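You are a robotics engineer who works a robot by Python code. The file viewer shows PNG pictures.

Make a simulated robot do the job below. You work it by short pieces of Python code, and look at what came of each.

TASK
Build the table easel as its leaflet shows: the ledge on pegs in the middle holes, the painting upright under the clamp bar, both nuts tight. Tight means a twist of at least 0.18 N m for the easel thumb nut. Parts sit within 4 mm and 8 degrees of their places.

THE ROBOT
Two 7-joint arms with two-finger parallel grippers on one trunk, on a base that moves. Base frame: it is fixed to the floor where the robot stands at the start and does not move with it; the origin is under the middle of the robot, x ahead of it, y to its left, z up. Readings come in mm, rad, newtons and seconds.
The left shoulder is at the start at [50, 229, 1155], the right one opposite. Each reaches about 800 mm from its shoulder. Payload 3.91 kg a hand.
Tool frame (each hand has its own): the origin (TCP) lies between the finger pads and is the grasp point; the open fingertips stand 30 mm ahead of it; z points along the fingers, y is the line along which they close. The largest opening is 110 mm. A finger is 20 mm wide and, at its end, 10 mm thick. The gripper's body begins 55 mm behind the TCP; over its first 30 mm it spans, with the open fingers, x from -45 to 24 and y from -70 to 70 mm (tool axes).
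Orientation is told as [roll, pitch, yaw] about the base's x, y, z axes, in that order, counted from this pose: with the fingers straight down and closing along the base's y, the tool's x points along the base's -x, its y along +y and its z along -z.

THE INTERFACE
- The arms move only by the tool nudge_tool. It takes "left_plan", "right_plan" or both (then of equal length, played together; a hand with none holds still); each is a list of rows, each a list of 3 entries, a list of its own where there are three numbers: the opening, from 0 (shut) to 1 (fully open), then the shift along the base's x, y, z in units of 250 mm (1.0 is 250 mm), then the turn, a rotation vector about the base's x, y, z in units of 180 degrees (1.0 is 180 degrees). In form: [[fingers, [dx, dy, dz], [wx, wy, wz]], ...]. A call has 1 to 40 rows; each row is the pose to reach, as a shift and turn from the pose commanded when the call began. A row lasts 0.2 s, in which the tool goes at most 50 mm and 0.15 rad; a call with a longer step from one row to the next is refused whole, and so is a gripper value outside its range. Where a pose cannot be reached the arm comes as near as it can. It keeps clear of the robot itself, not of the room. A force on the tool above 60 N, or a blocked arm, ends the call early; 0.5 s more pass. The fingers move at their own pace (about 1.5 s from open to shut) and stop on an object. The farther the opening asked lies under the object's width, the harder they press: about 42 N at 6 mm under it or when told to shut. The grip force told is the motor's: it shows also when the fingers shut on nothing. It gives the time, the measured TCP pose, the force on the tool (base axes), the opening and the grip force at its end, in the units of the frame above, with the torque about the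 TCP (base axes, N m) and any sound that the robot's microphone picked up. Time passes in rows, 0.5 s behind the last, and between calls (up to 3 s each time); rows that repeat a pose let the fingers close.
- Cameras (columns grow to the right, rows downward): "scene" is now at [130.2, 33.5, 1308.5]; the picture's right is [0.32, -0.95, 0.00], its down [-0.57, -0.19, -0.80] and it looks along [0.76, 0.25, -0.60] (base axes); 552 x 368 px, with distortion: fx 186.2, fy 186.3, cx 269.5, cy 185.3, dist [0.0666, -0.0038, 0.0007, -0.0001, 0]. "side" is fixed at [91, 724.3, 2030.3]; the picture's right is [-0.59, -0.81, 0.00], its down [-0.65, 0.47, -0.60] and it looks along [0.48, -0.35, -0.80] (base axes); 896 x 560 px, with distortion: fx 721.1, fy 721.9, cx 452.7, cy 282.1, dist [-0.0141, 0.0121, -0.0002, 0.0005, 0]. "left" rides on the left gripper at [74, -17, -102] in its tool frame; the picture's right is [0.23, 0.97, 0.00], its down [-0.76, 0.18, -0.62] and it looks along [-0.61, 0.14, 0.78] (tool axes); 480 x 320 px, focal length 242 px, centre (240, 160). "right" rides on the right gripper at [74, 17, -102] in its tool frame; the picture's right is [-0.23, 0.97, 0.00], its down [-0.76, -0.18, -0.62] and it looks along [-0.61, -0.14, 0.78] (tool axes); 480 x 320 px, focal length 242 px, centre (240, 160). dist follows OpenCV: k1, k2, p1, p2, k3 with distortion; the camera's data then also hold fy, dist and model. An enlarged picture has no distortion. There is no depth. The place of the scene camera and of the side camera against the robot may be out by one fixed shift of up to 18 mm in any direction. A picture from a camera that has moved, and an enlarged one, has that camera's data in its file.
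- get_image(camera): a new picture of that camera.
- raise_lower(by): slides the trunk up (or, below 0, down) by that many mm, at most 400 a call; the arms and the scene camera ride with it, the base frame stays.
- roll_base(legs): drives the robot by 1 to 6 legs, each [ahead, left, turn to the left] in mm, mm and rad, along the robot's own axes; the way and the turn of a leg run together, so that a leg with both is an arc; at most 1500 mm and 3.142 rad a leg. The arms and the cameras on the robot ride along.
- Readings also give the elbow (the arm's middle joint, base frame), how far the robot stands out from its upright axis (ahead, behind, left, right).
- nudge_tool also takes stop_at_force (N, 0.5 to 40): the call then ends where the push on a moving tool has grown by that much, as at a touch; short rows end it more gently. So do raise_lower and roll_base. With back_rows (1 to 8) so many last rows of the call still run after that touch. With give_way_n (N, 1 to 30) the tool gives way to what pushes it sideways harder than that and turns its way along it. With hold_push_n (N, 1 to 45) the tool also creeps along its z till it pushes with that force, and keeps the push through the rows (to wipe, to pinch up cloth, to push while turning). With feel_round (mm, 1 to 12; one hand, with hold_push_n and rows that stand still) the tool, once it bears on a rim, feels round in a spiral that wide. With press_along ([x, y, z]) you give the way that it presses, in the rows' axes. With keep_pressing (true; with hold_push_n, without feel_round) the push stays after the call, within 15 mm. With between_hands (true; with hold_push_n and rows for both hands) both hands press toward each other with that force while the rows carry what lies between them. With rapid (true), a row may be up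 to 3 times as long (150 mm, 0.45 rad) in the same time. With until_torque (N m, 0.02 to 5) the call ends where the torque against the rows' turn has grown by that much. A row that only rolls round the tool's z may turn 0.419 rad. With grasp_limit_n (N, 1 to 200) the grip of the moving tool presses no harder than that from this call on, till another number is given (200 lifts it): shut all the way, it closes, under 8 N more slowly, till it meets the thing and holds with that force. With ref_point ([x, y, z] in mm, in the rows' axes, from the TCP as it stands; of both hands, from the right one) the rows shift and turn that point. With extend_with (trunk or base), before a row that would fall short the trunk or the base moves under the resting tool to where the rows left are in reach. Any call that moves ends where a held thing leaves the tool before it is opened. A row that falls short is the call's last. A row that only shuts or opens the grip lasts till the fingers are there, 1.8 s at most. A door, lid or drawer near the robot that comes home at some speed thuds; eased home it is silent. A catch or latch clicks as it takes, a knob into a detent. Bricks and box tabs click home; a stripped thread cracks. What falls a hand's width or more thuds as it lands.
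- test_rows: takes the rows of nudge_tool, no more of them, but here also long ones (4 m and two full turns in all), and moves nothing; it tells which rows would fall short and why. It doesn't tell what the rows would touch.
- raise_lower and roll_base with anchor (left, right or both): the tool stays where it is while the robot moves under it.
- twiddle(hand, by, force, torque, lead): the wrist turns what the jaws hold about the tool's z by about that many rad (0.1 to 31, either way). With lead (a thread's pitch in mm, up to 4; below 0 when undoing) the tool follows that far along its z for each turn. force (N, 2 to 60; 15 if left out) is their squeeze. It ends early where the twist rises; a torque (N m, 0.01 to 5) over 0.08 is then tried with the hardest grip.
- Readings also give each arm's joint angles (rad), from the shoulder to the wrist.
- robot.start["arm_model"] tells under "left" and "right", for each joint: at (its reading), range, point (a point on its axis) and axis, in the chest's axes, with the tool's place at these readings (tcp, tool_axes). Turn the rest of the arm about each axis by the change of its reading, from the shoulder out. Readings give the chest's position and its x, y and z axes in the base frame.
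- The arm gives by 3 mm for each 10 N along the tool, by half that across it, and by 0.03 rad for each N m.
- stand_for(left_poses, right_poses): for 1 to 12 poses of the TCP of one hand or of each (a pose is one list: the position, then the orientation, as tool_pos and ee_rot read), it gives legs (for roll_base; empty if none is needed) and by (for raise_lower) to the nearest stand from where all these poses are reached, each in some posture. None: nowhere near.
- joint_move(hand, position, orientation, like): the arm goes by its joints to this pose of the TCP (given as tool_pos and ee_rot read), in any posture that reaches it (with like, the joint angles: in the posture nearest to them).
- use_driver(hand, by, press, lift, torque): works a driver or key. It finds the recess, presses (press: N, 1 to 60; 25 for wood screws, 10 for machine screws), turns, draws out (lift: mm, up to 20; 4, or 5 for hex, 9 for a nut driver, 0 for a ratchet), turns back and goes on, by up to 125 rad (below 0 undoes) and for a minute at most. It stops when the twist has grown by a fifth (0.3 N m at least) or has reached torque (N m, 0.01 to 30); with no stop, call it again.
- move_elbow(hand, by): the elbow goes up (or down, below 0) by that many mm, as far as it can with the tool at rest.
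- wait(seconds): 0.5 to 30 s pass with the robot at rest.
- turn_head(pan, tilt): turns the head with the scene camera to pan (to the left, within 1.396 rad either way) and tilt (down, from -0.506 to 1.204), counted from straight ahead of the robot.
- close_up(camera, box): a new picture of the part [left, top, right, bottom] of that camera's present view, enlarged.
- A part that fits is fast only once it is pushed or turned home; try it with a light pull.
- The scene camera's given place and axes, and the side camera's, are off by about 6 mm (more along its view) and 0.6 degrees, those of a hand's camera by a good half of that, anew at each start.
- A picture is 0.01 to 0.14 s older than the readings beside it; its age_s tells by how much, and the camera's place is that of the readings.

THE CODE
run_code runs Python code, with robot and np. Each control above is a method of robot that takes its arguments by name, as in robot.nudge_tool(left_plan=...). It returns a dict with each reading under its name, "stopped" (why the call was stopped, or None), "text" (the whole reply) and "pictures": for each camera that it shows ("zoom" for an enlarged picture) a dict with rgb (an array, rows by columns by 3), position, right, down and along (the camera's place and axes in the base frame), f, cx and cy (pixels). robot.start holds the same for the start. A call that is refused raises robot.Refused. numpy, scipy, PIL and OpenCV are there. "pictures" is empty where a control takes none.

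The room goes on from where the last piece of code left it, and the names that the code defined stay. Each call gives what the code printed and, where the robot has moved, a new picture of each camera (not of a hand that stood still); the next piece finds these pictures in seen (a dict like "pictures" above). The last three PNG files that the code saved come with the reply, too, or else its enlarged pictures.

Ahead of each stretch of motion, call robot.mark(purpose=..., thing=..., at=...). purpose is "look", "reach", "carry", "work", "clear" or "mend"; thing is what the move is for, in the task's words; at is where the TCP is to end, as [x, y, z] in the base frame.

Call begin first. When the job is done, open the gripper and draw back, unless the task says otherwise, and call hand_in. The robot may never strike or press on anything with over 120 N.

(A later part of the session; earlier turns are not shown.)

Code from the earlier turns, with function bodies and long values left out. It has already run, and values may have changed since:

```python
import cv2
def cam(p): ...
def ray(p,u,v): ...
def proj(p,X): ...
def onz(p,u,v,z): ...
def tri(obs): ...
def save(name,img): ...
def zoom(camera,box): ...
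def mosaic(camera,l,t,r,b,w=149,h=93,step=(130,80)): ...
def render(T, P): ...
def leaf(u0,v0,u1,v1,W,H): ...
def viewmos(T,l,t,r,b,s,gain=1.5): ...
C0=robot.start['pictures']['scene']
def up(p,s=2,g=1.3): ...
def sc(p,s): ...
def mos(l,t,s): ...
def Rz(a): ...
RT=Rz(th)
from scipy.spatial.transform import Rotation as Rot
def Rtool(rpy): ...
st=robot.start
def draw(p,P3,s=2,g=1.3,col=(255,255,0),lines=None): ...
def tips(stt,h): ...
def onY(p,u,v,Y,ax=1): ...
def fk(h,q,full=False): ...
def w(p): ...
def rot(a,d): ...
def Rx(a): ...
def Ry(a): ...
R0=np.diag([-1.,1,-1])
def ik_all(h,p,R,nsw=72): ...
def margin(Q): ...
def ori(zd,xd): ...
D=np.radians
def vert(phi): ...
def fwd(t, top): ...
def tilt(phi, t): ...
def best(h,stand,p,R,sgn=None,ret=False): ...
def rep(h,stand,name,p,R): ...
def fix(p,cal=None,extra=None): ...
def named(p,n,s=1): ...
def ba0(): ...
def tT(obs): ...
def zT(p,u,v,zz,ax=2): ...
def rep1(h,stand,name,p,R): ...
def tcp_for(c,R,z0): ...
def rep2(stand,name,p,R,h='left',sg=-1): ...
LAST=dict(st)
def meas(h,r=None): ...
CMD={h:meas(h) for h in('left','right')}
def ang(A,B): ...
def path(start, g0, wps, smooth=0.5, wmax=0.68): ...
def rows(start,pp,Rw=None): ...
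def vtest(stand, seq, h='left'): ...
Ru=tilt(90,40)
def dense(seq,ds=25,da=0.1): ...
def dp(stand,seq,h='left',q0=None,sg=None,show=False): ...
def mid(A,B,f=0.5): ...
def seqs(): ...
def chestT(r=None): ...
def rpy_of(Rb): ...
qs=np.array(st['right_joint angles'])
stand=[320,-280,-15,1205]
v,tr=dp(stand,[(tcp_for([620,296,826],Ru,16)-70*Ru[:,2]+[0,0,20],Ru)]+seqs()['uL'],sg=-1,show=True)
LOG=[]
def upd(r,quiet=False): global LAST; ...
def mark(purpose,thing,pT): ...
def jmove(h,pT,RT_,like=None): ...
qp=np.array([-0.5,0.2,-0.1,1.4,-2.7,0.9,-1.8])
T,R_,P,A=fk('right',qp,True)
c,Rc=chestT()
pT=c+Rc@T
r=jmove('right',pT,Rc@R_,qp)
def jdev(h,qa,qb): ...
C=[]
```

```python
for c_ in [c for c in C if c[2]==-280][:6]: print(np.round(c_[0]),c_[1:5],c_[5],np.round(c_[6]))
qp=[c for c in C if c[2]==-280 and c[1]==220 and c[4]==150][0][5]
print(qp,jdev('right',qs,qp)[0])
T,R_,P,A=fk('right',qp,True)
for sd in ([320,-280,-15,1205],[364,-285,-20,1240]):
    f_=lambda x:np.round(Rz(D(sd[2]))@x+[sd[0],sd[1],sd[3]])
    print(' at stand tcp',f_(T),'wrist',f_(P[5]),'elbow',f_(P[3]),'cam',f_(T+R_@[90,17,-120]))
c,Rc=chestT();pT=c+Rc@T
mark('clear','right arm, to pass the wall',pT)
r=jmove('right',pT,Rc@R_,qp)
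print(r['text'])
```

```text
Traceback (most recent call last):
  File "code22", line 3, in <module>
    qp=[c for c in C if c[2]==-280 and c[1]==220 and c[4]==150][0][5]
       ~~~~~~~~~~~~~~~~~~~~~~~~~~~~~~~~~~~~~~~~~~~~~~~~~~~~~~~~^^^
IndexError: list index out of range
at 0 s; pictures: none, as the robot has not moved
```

```python
C=[]
for x in (180,220):
  for y in (-270,-300):
    for zz in (680,720):
      for ph in (130,):
       for tl in (0,15,30):
        R_=Rx(D(tl))@vert(ph)
        Q,E,d=ik_all('right',np.array([x,y,zz-1155.]),R_,72)
        if len(Q)==0: continue
        ok=(Q[:,5]>0)&(margin(Q)>0.12)&(E[:,1]>-385)&(E[:,1]<-250)&(np.abs(Q-qs).max(1)<2.5)
        for q,e in zip(Q[ok],E[ok]):
            C.append((jdev('right',qs,q)[0],x,y,zz,tl,q,e))
C.sort(key=lambda c:c[0])
for c_ in C[:20]: print(np.round(c_[0]),c_[1:5],c_[5],np.round(c_[6]))
```

```text
103.0 (220, -270, 720, 30) [-0.56  0.49  0.19  2.06 -2.1   1.49 -2.22] [ -79. -378. -240.]
105.0 (220, -270, 720, 30) [-0.55  0.42  0.23  2.06 -2.14  1.56 -2.26] [ -80. -359. -250.]
107.0 (220, -300, 720, 30) [-0.55  0.45  0.3   2.01 -2.09  1.58 -2.33] [ -79. -369. -246.]
107.0 (220, -270, 720, 30) [-0.53  0.35  0.27  2.06 -2.19  1.62 -2.31] [ -79. -339. -260.]
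108.0 (220, -300, 720, 30) [-0.53  0.38  0.34  2.01 -2.13  1.64 -2.37] [ -77. -350. -256.]
108.0 (220, -270, 720, 30) [-0.51  0.28  0.31  2.06 -2.24  1.68 -2.35] [ -77. -319. -269.]
108.0 (220, -300, 720, 30) [-0.5   0.31  0.38  2.01 -2.18  1.7  -2.41] [ -74. -331. -266.]
109.0 (220, -300, 720, 30) [-0.47  0.25  0.42  2.01 -2.23  1.76 -2.45] [ -69. -312. -275.]
109.0 (220, -300, 720, 30) [-0.44  0.18  0.46  2.01 -2.29  1.82 -2.5 ] [ -63. -293. -282.]
109.0 (220, -270, 720, 30) [-0.48  0.21  0.35  2.06 -2.28  1.74 -2.4 ] [ -73. -299. -276.]
109.0 (220, -300, 720, 30) [-0.4   0.11  0.5   2.01 -2.35  1.88 -2.55] [ -55. -274. -289.]
110.0 (220, -270, 720, 15) [-0.54  0.45  0.09  2.18 -2.45  1.57 -2.08] [ -77. -367. -248.]
110.0 (220, -270, 720, 30) [-0.45  0.14  0.39  2.06 -2.34  1.8  -2.45] [ -68. -279. -283.]
110.0 (220, -270, 720, 30) [-0.43  0.07  0.43  2.06 -2.39  1.85 -2.51] [ -61. -259. -289.]
113.0 (220, -300, 720, 15) [-0.56  0.48  0.18  2.15 -2.38  1.57 -2.15] [ -79. -375. -242.]
113.0 (180, -270, 720, 30) [-0.72  0.46  0.25  2.13 -2.11  1.45 -2.28] [-116. -371. -220.]
113.0 (220, -270, 720, 15) [-0.54  0.38  0.13  2.18 -2.49  1.62 -2.14] [ -79. -346. -257.]
114.0 (220, -270, 680, 30) [-0.54  0.49  0.12  1.93 -2.12  1.39 -2.29] [ -73. -377. -244.]
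114.0 (180, -270, 720, 30) [-0.7   0.39  0.28  2.13 -2.14  1.52 -2.32] [-118. -351. -231.]
115.0 (180, -300, 720, 30) [-0.72  0.48  0.32  2.08 -2.04  1.47 -2.35] [-115. -379. -216.]
at 0 s; pictures: none, as the robot has not moved
```

```python
qp=np.array([-0.54,0.34,0.10,2.17,-2.5,1.6,-2.1])
T,R_,P,A=fk('right',qp,True);print(T+[0,0,1155],jdev('right',qs,qp)[0])
for sd in ([320,-280,-15,1205],[364,-285,-20,1240]):
    f_=lambda x:np.round(Rz(D(sd[2]))@x+[sd[0],sd[1],sd[3]])
    print(' at stand tcp',f_(T),'wrist',f_(P[5]),'elbow',f_(P[3]),'cam',f_(T+R_@[90,17,-120]))
c,Rc=chestT();pT=c+Rc@T
mark('clear','right arm, to pass the wall',pT)
r=jmove('right',pT,Rc@R_,qp)
print(r['text'])
```

```text
[ 215.35 -251.76  711.48] 114.62930985031046
 at stand tcp [ 463. -579.  761.] wrist [ 450. -633.  943.] elbow [ 154. -581.  945.] cam [ 435. -527.  901.]
 at stand tcp [ 480. -595.  796.] wrist [ 462. -648.  978.] elbow [ 172. -571.  980.] cam [ 457. -541.  936.]
t 4.7 stopped: None | L [ 346.79   62.69 1148.2 ] dcmd [-0.03 -0.1  -0.2 ] drot [0. 0. 0.] gap 110.0 gripF 0.1
   F [ 0.85  1.1  -0.1 ] M [-0.02 -0.03  0.  ] q [ 2.02  0.82 -1.39  2.13 -1.03  1.81 -1.73] elbow [ 367.  351. 1256.] chest z 1155.3
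clock: 4.7
left_tool_pos: [314.7, 158.6, 1148.2]
left_ee_rot: [-0.002, 0.0, 0.001]
left_force: [0.5, 1.3, -0.1]
left_ft_torque: [-0.01, -0.03, 0.0]
left_finger_gap: 110.0
left_grip_force: 0.1
left_joint angles: [2.019, 0.819, -1.393, 2.135, -1.026, 1.812, -1.728]
left_elbow: [252.1, 440.4, 1256.0]
right_tool_pos: [214.7, -252.7, 711.8]
right_ee_rot: [0.177, 0.242, -0.894]
right_force: [0.2, -0.5, -0.4]
right_ft_torque: [-0.01, -0.01, -0.03]
right_finger_gap: 110.0
right_grip_force: 0.0
right_joint angles: [-0.546, 0.422, 0.058, 2.168, -2.454, 1.552, -2.039]
right_elbow: [-77.9, -354.9, 904.7]
trunk travel left (down, up): [-375.0, 128.0]
robot x, y, heading: [1.4, 0.4, -0.0]
stands out: [360.0, 295.0, 505.0, 419.0]
chest position: [-0.2, -0.2, 1155.3]
chest axes: [[1.0, 0.0, -0.0001], [0.0, 1.0, 0.0001], [0.0001, -0.0001, 1.0]]
head pan, tilt: [0.321, 0.639]
at 5 s; pictures: scene, right, side
```

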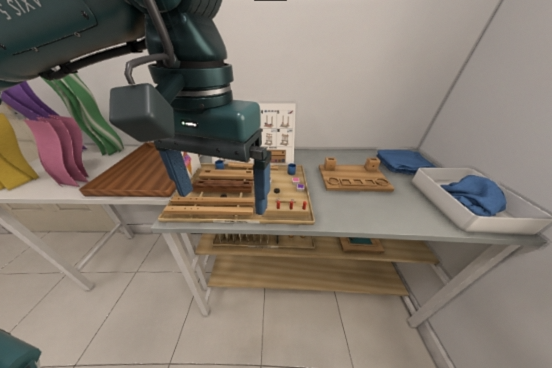

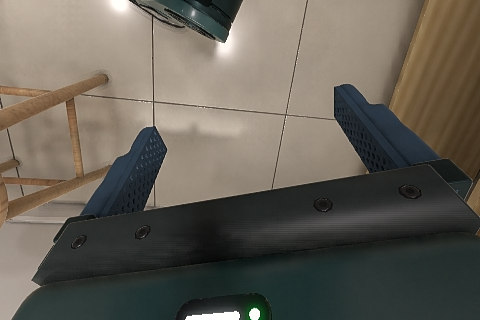

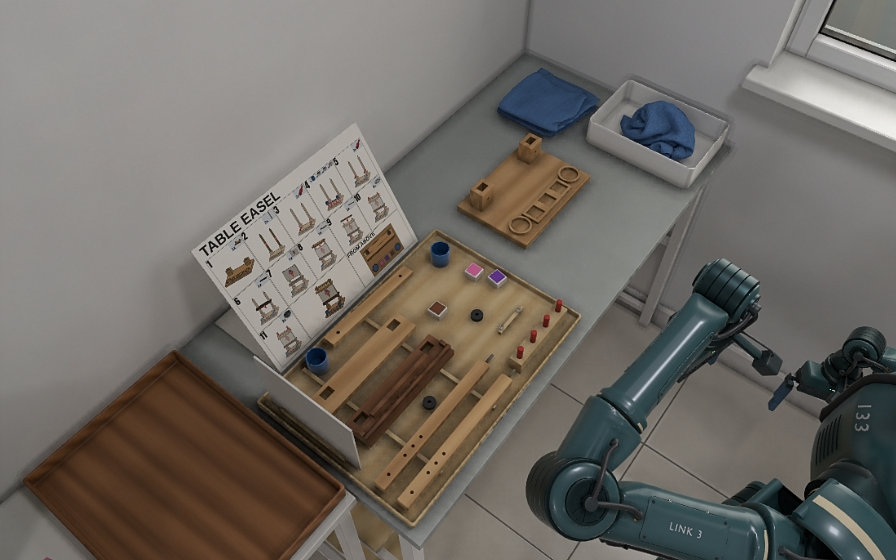

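```python
pr=named(seen['right'],'right')
print('cam',RT.T@pr['position'])
for nm,u,v in [('foot1',107,78),('foot2',112,168),('foot3',15,162),('wheel',222,42),('wheel2',140,10)]:
    print(nm,zT(pr,u,v,0), 'base',RT@zT(pr,u,v,0))
for zz in (100,200,300): print('wheel',zz,RT@zT(pr,222,42,zz),RT@zT(pr,242,0,zz))
for zz in (300,400,450,500,600): print(zz,zT(pr,0,117,zz),zT(pr,0,205,zz))
R_=Rtool(LAST['right_ee_rot']);print(R_.T@(seen['right']['position']-LAST['right_tool_pos']))
zr=zoom('right',[0,0,300,250]);save('zr.png',up(zr,3,1))
zs2=zoom('side',[600,200,896,560]);save('zs2.png',up(zs2,1.5,1.5))
```

```text
cam [ 114.78 -260.01  830.1 ]
foot1 [-201.   -352.26    0.  ] base [ -92.67 -394.84    0.  ]
foot2 [-208.56 -659.54    0.  ] base [ -12.65 -691.62    0.  ]
foot3 [-516.3  -658.56    0.  ] base [-308.   -778.08    0.  ]
wheel [ 143.35 -207.44    0.  ] base [ 196.36 -158.19    0.  ]
wheel2 [ -96.82 -154.55    0.  ] base [ -48.94 -175.68    0.  ]
wheel 100 [ 194.75 -165.41  100.  ] [205.88 -53.71 100.  ]
wheel 200 [ 193.14 -172.64  200.  ] [202.75 -76.2  200.  ]
wheel 300 [ 191.53 -179.87  300.  ] [199.62 -98.68 300.  ]
300 [-296.59 -417.64  300.  ] [-342.19 -626.64  300.  ]
400 [-219.55 -388.27  400.  ] [-256.58 -558.    400.  ]
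450 [-181.03 -373.58  450.  ] [-213.78 -523.68  450.  ]
500 [-142.51 -358.89  500.  ] [-170.97 -489.35  500.  ]
600 [ -65.46 -329.52  600.  ] [ -85.36 -420.71  600.  ]
[  74.33   16.78 -102.15]
at 5 s; pictures: zr.png, zs2.png
```

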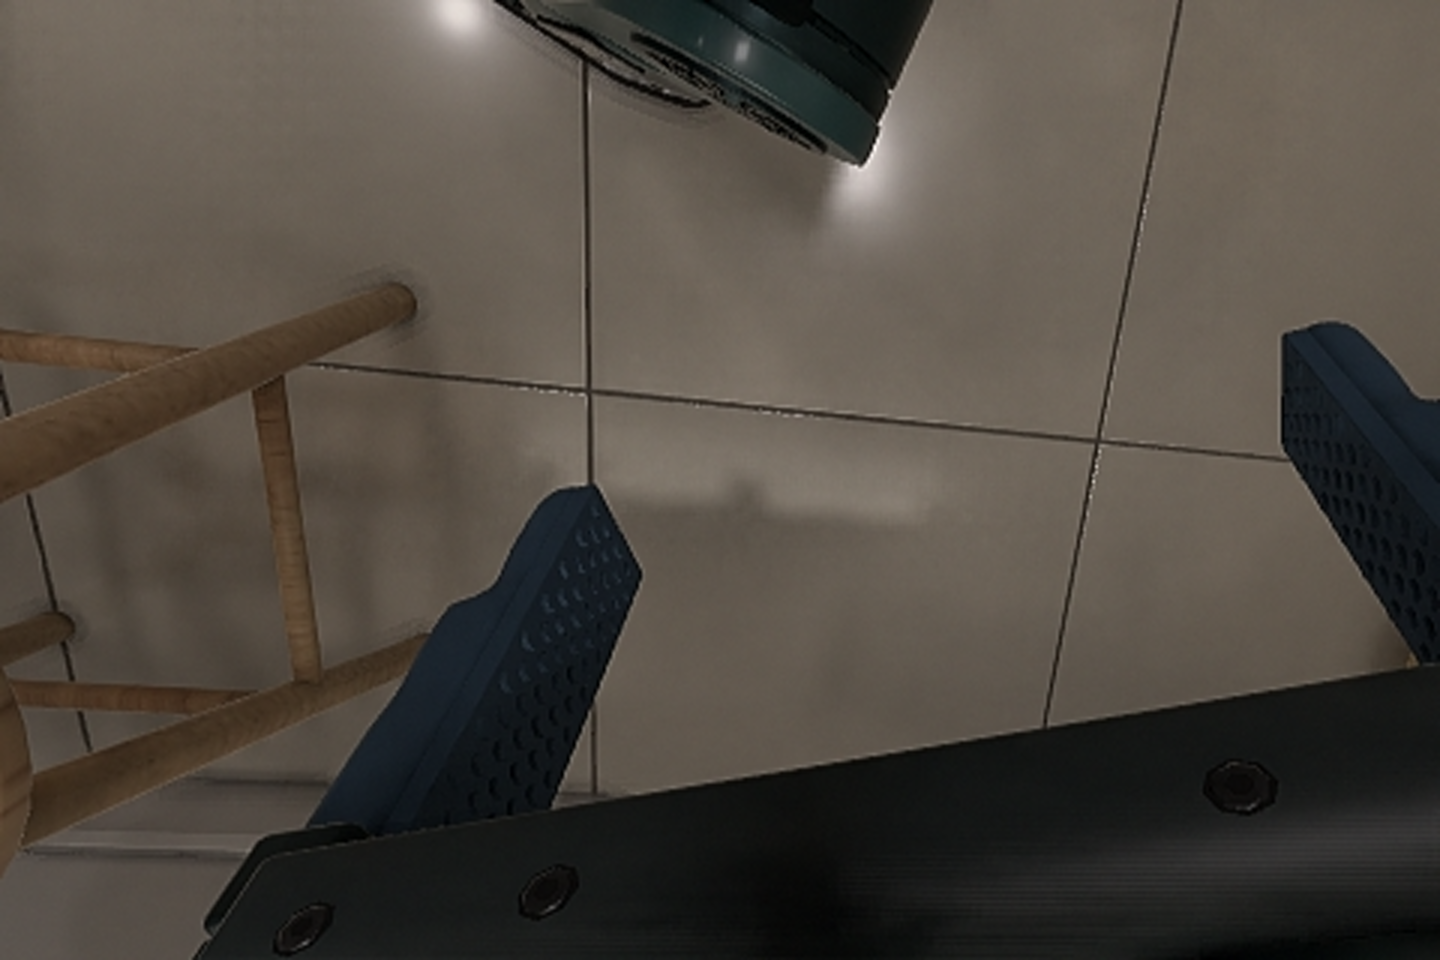

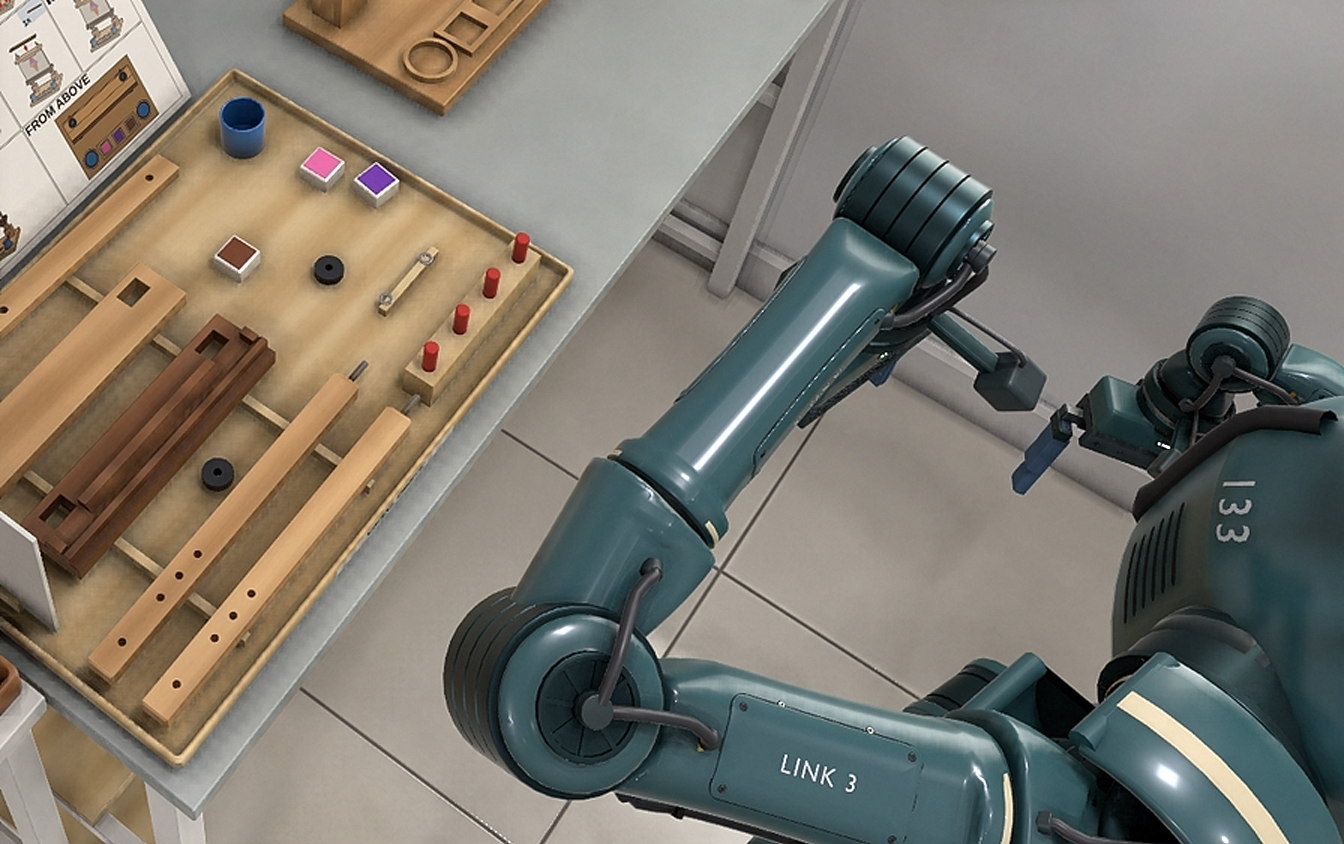

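```python
tgt=RT@np.array([320,-278,0]);x0,y0,h0=LAST['robot x, y, heading']
leg=[float(tgt[0]-x0),float(tgt[1]-y0),0.0]
mark('reach','upright',CMD['left'][0]+RT.T@np.array([leg[0],leg[1],50]))
r=upd(robot.roll_base(legs=[leg]));print(r['robot x, y, heading'])
r=upd(robot.raise_lower(by=50));print(r['text'])
CMD={h:meas(h) for h in('left','right')}
```

```text
t 7.5 stopped: None | L [ 666.17 -216.41 1148.4 ] dcmd [ 319.35 -279.2     0.  ] drot [-0.02 -0.06  0.34] gap 110.0 gripF 0.1
   F [ 0.55  0.46 -0.1 ] M [-0.01  0.02 -0.01] q [ 2.02  0.82 -1.39  2.13 -1.03  1.81 -1.73] elbow [ 687.   74. 1256.] chest z 1155.5
[388.5, -179.5, 0.01]
t 8.7 stopped: None | L [ 667.39 -216.88 1198.7 ] dcmd [ 320.57 -279.66   50.3 ] drot [0.02 0.06 0.34] gap 110.0 gripF 0.1
   F [ 0.26 -0.18 -0.8 ] M [-0.02  0.02 -0.04] q [ 2.02  0.82 -1.39  2.13 -1.02  1.81 -1.73] elbow [ 689.   73. 1305.] chest z 1204.1
clock: 8.7
left_tool_pos: [701.5, -18.4, 1198.7]
left_ee_rot: [-0.002, 0.001, 0.007]
left_force: [0.3, -0.1, -0.8]
left_ft_torque: [-0.02, 0.01, -0.04]
left_finger_gap: 110.0
left_grip_force: 0.1
left_joint angles: [2.021, 0.819, -1.391, 2.133, -1.025, 1.813, -1.726]
left_elbow: [640.3, 265.3, 1305.1]
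right_tool_pos: [604.7, -430.4, 760.3]
right_ee_rot: [0.179, 0.243, -0.888]
right_force: [-0.1, 0.3, 1.1]
right_ft_torque: [-0.03, 0.02, 0.02]
right_finger_gap: 110.0
right_grip_force: 0.1
right_joint angles: [-0.545, 0.421, 0.059, 2.169, -2.454, 1.557, -2.039]
right_elbow: [309.0, -536.5, 948.9]
trunk travel left (down, up): [-425.0, 78.0]
robot x, y, heading: [389.0, -179.7, 0.01]
stands out: [360.0, 295.0, 505.0, 419.0]
chest position: [388.2, -177.7, 1204.1]
chest axes: [[1.0, 0.0052, -0.0001], [-0.0052, 1.0, 0.0], [0.0001, 0.0, 1.0]]
head pan, tilt: [0.321, 0.639]
at 9 s; pictures: scene, right, left, side
```

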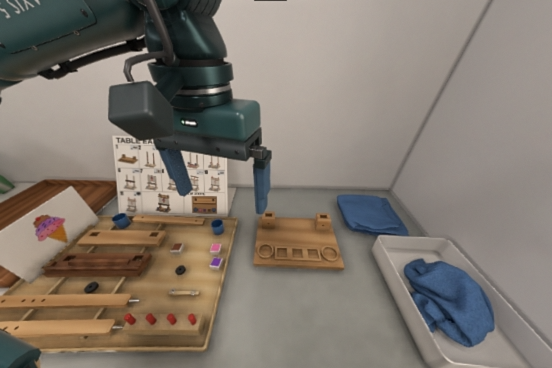

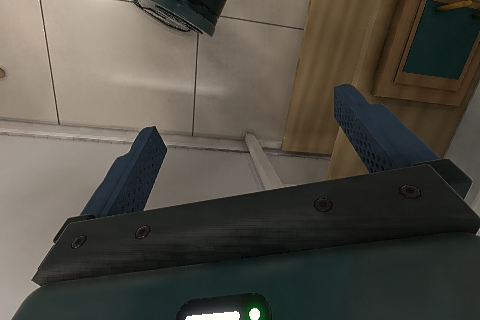

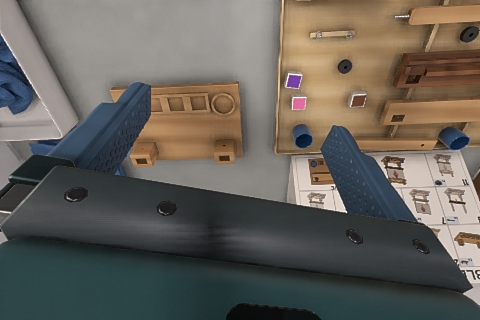

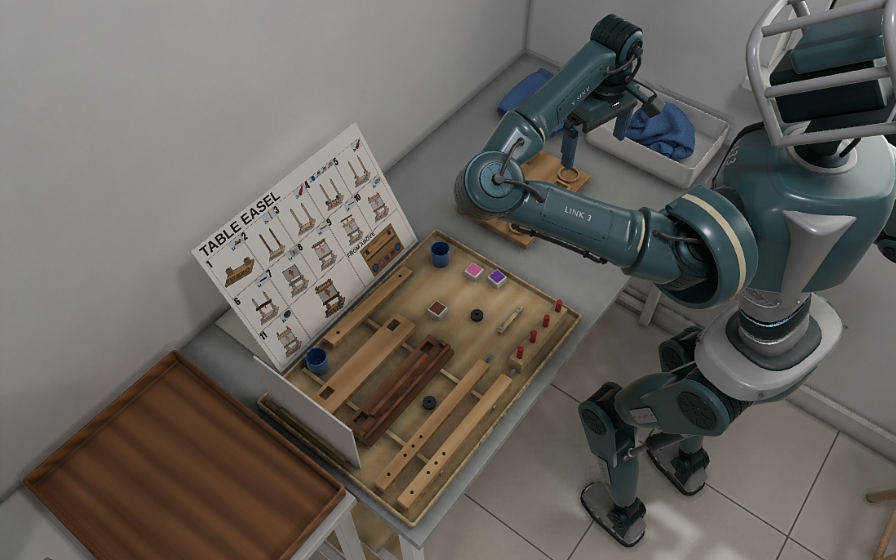

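```python
def offs(h,p=None):
    p=p or robot.get_image(camera=h)['pictures'][h];R_=Rtool(LAST[h+'_ee_rot'])
    A=np.stack([p['right'],p['down'],p['along']],1)
    return R_.T@(p['position']-LAST[h+'_tool_pos']),R_.T@A
for h in('left','right'):
    o1,A1=offs(h,seen[h]);o2,A2=offs(h)
    p=st['pictures'][h];A0=Rtool(st[h+'_ee_rot']).T@np.stack([p['right'],p['down'],p['along']],1)
    print(h,o1,o2,np.degrees(Rot.from_matrix(A1@A0.T).as_rotvec()))
print(cam(seen['scene']), seen['scene']['position']-LAST['chest position'], C0['position']-st['chest position'])
def Z(camera,box,s=2):
    p=zoom(camera,box);q=sc(p,s);q['name']=camera
    q['rgb']=cv2.resize(p['rgb'],None,fx=s,fy=s,interpolation=cv2.INTER_CUBIC);q['shot']=(camera,len(LOG))
    if camera in('left','right'): q['tool']=meas(camera)
    return q
def show(name,q,g=1.3): save(name,np.clip(q['rgb']*float(g),0,255).astype(np.uint8))
l1=Z('left',[105,75,255,175],3);l2=Z('left',[275,0,480,160],3);s1=Z('scene',[245,205,350,275],3)
show('a.png',l1);show('b.png',l2);show('c.png',s1)
s2=Z('scene',[110,200,245,350],3);s3=Z('scene',[0,180,170,350],3)
```

```text
left [  73.92  -17.19 -103.59] [  73.92  -17.19 -103.59] [0.07 0.1  0.06]
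right [  74.21   17.57 -102.72] [  74.21   17.57 -102.72] [-0.01  0.06  0.03]
{'position': array([ 518. , -145.1, 1357.7]), 'right': array([ 0.32, -0.95, -0.  ]), 'down': array([-0.56, -0.19, -0.8 ]), 'along': array([ 0.76,  0.26, -0.6 ]), 'f': 186.2, 'cx': 269.5, 'cy': 185.3, 'fy': 186.3, 'dist': array([ 0.07, -0.  ,  0.  , -0.  ,  0.  ]), 'model': 'radial', 'age_s': 0.019} [129.8  32.6 153.6] [130.5  33.6 153.6]
at 9 s; pictures: a.png, b.png, c.png
```

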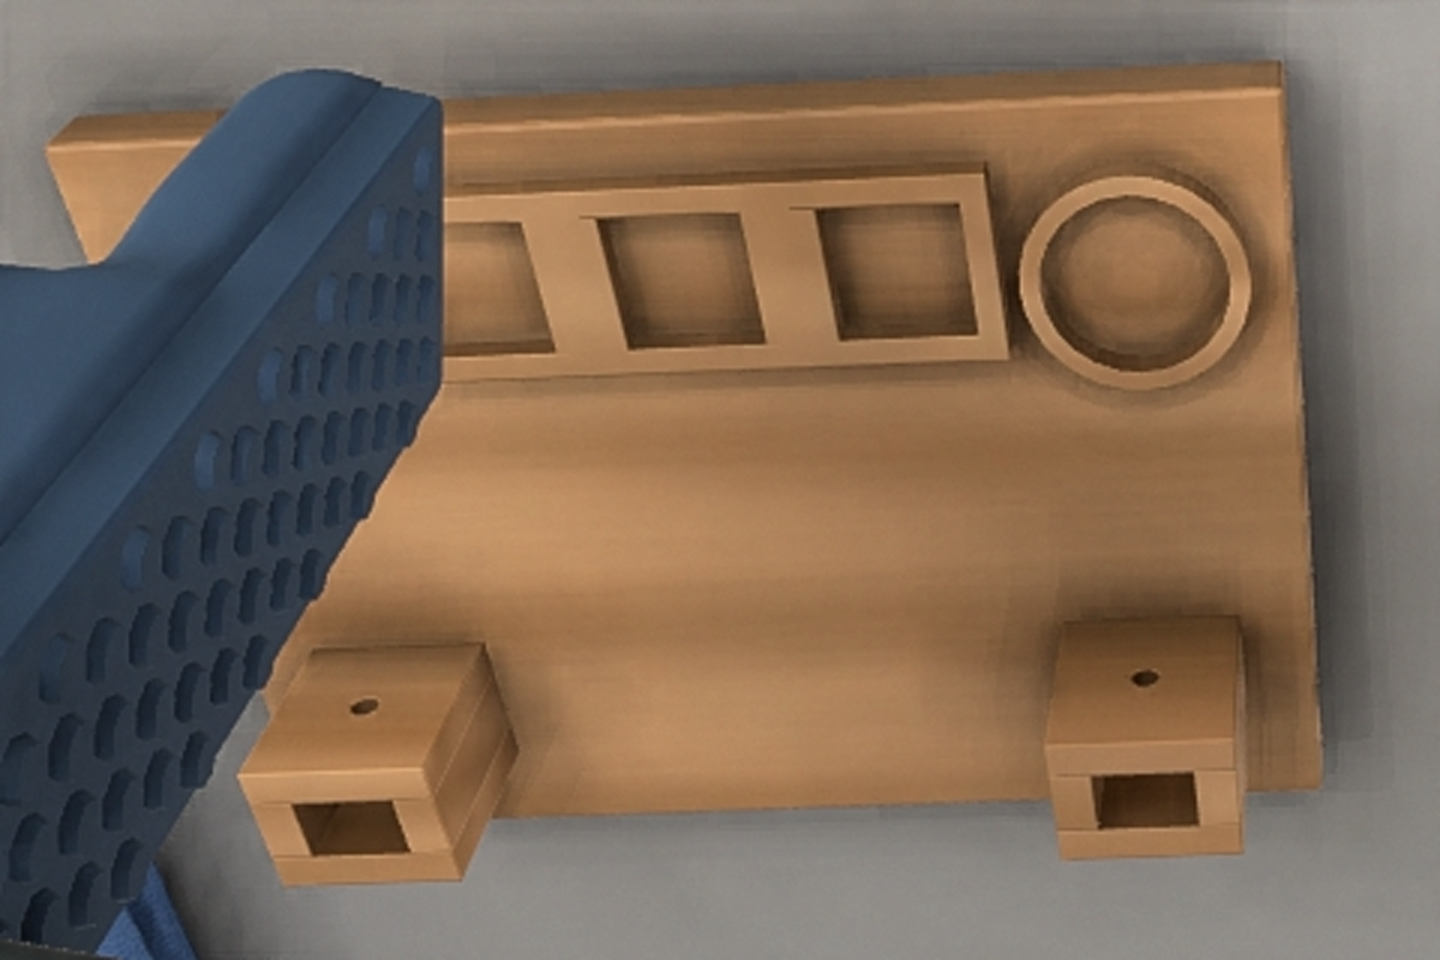

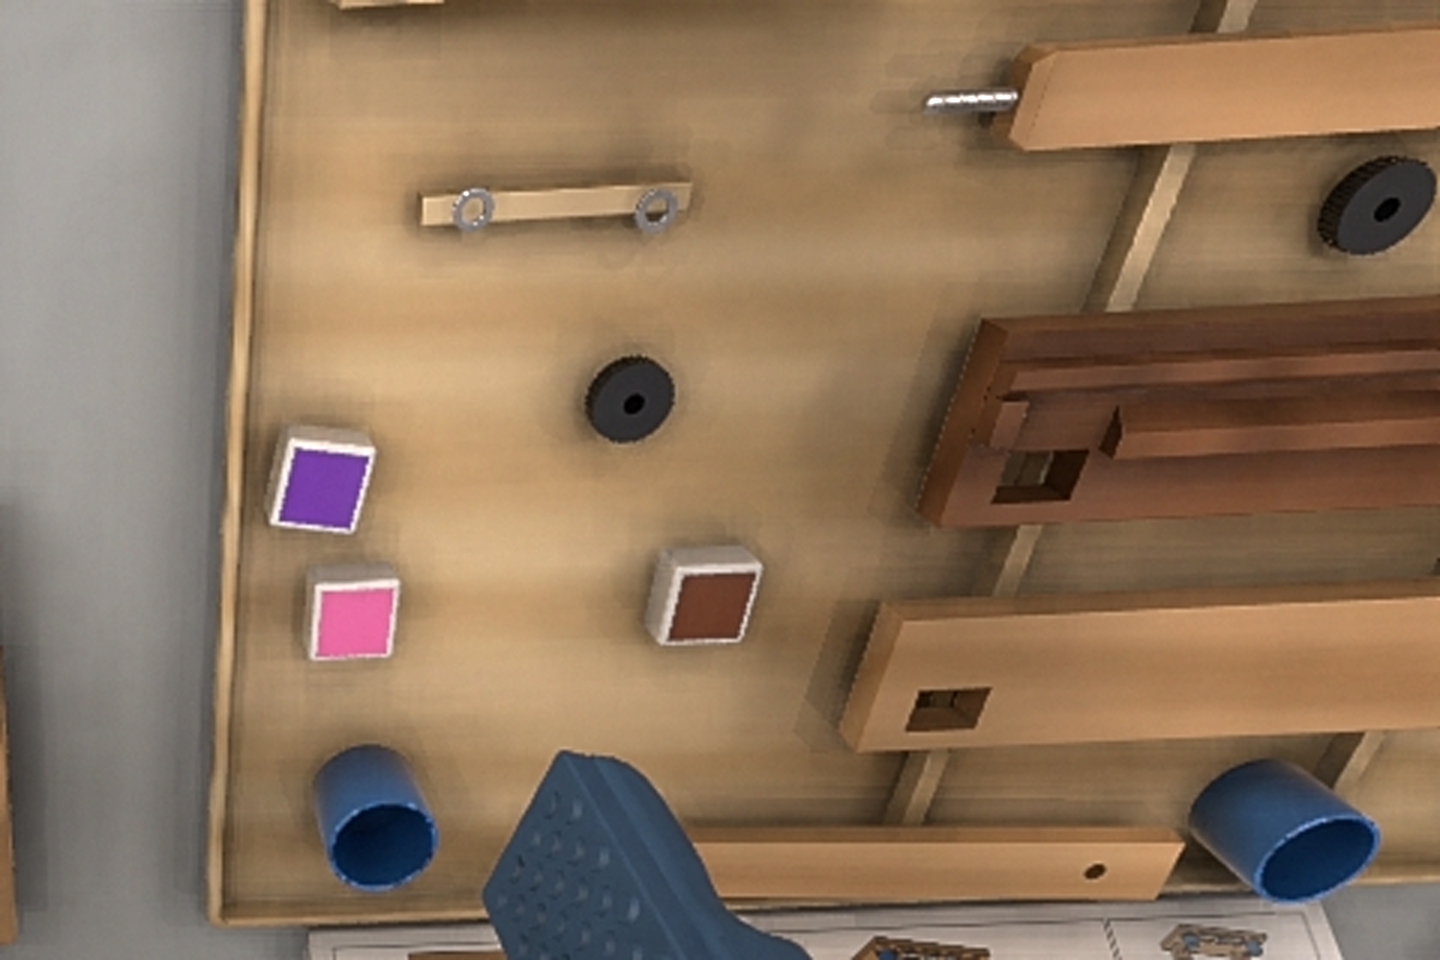

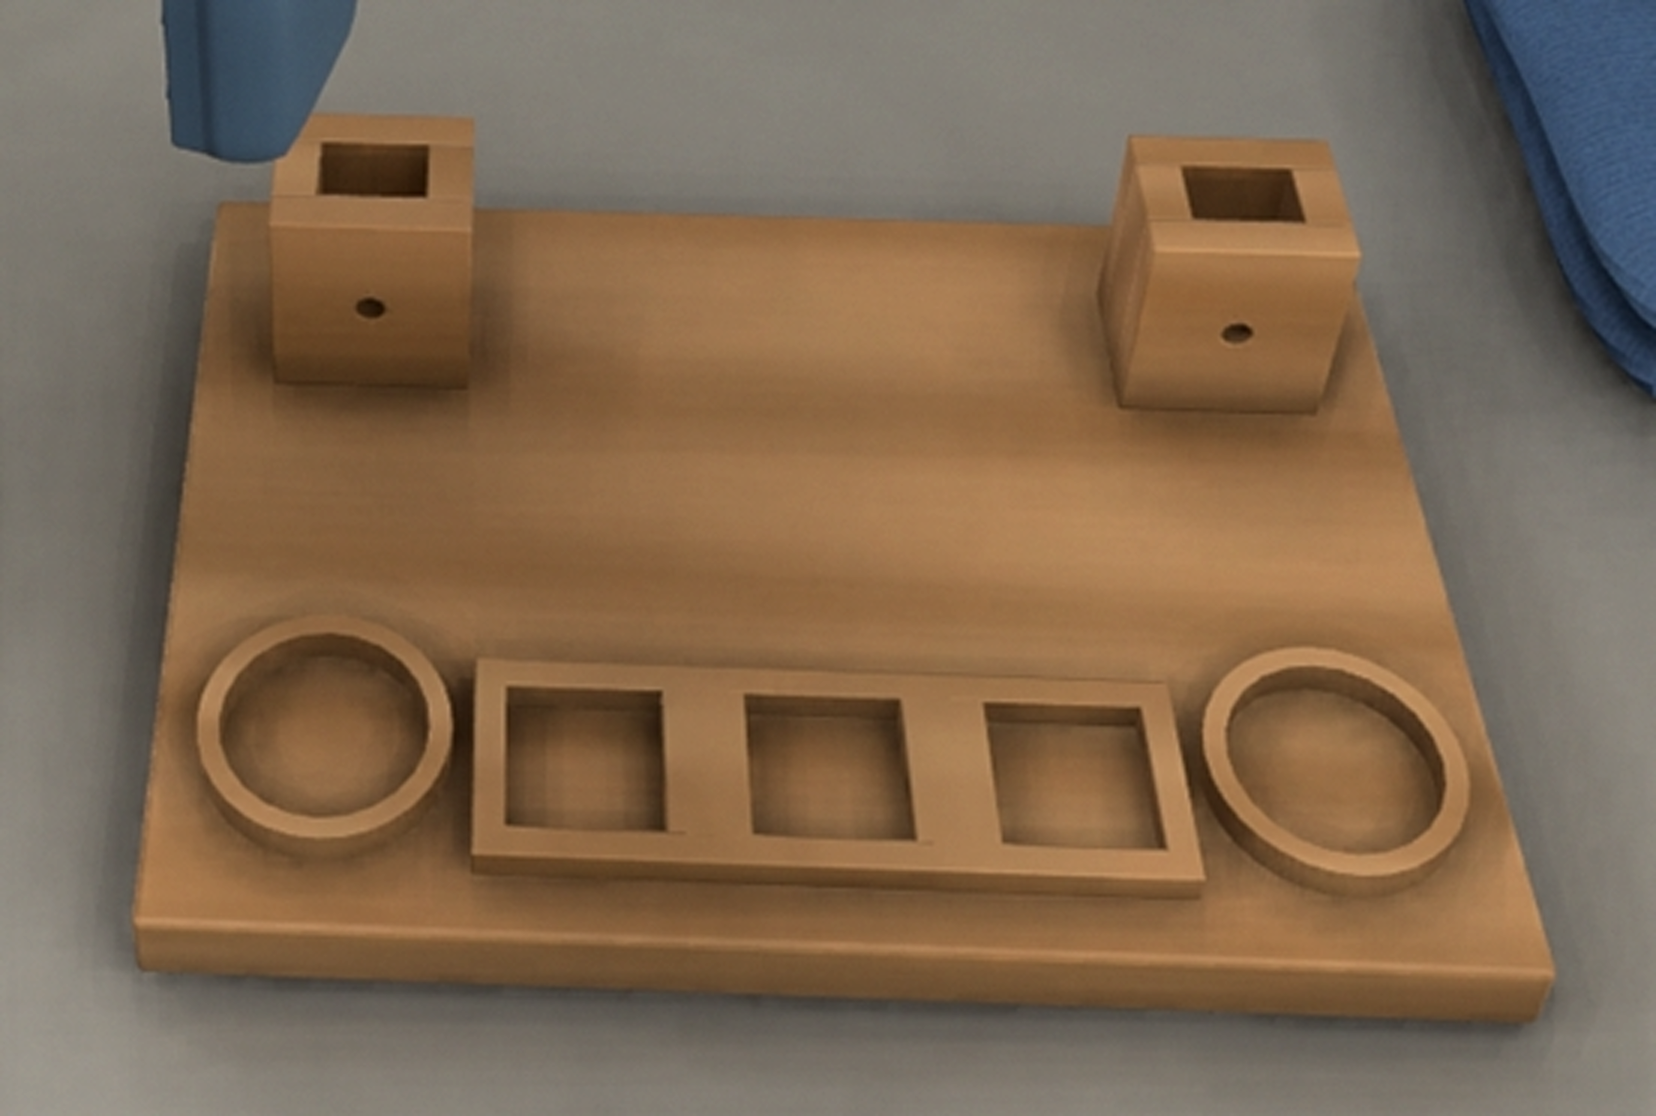

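```python
show('a.png',s2);show('b.png',s3)
```

```text
at 9 s; pictures: a.png, b.png
```

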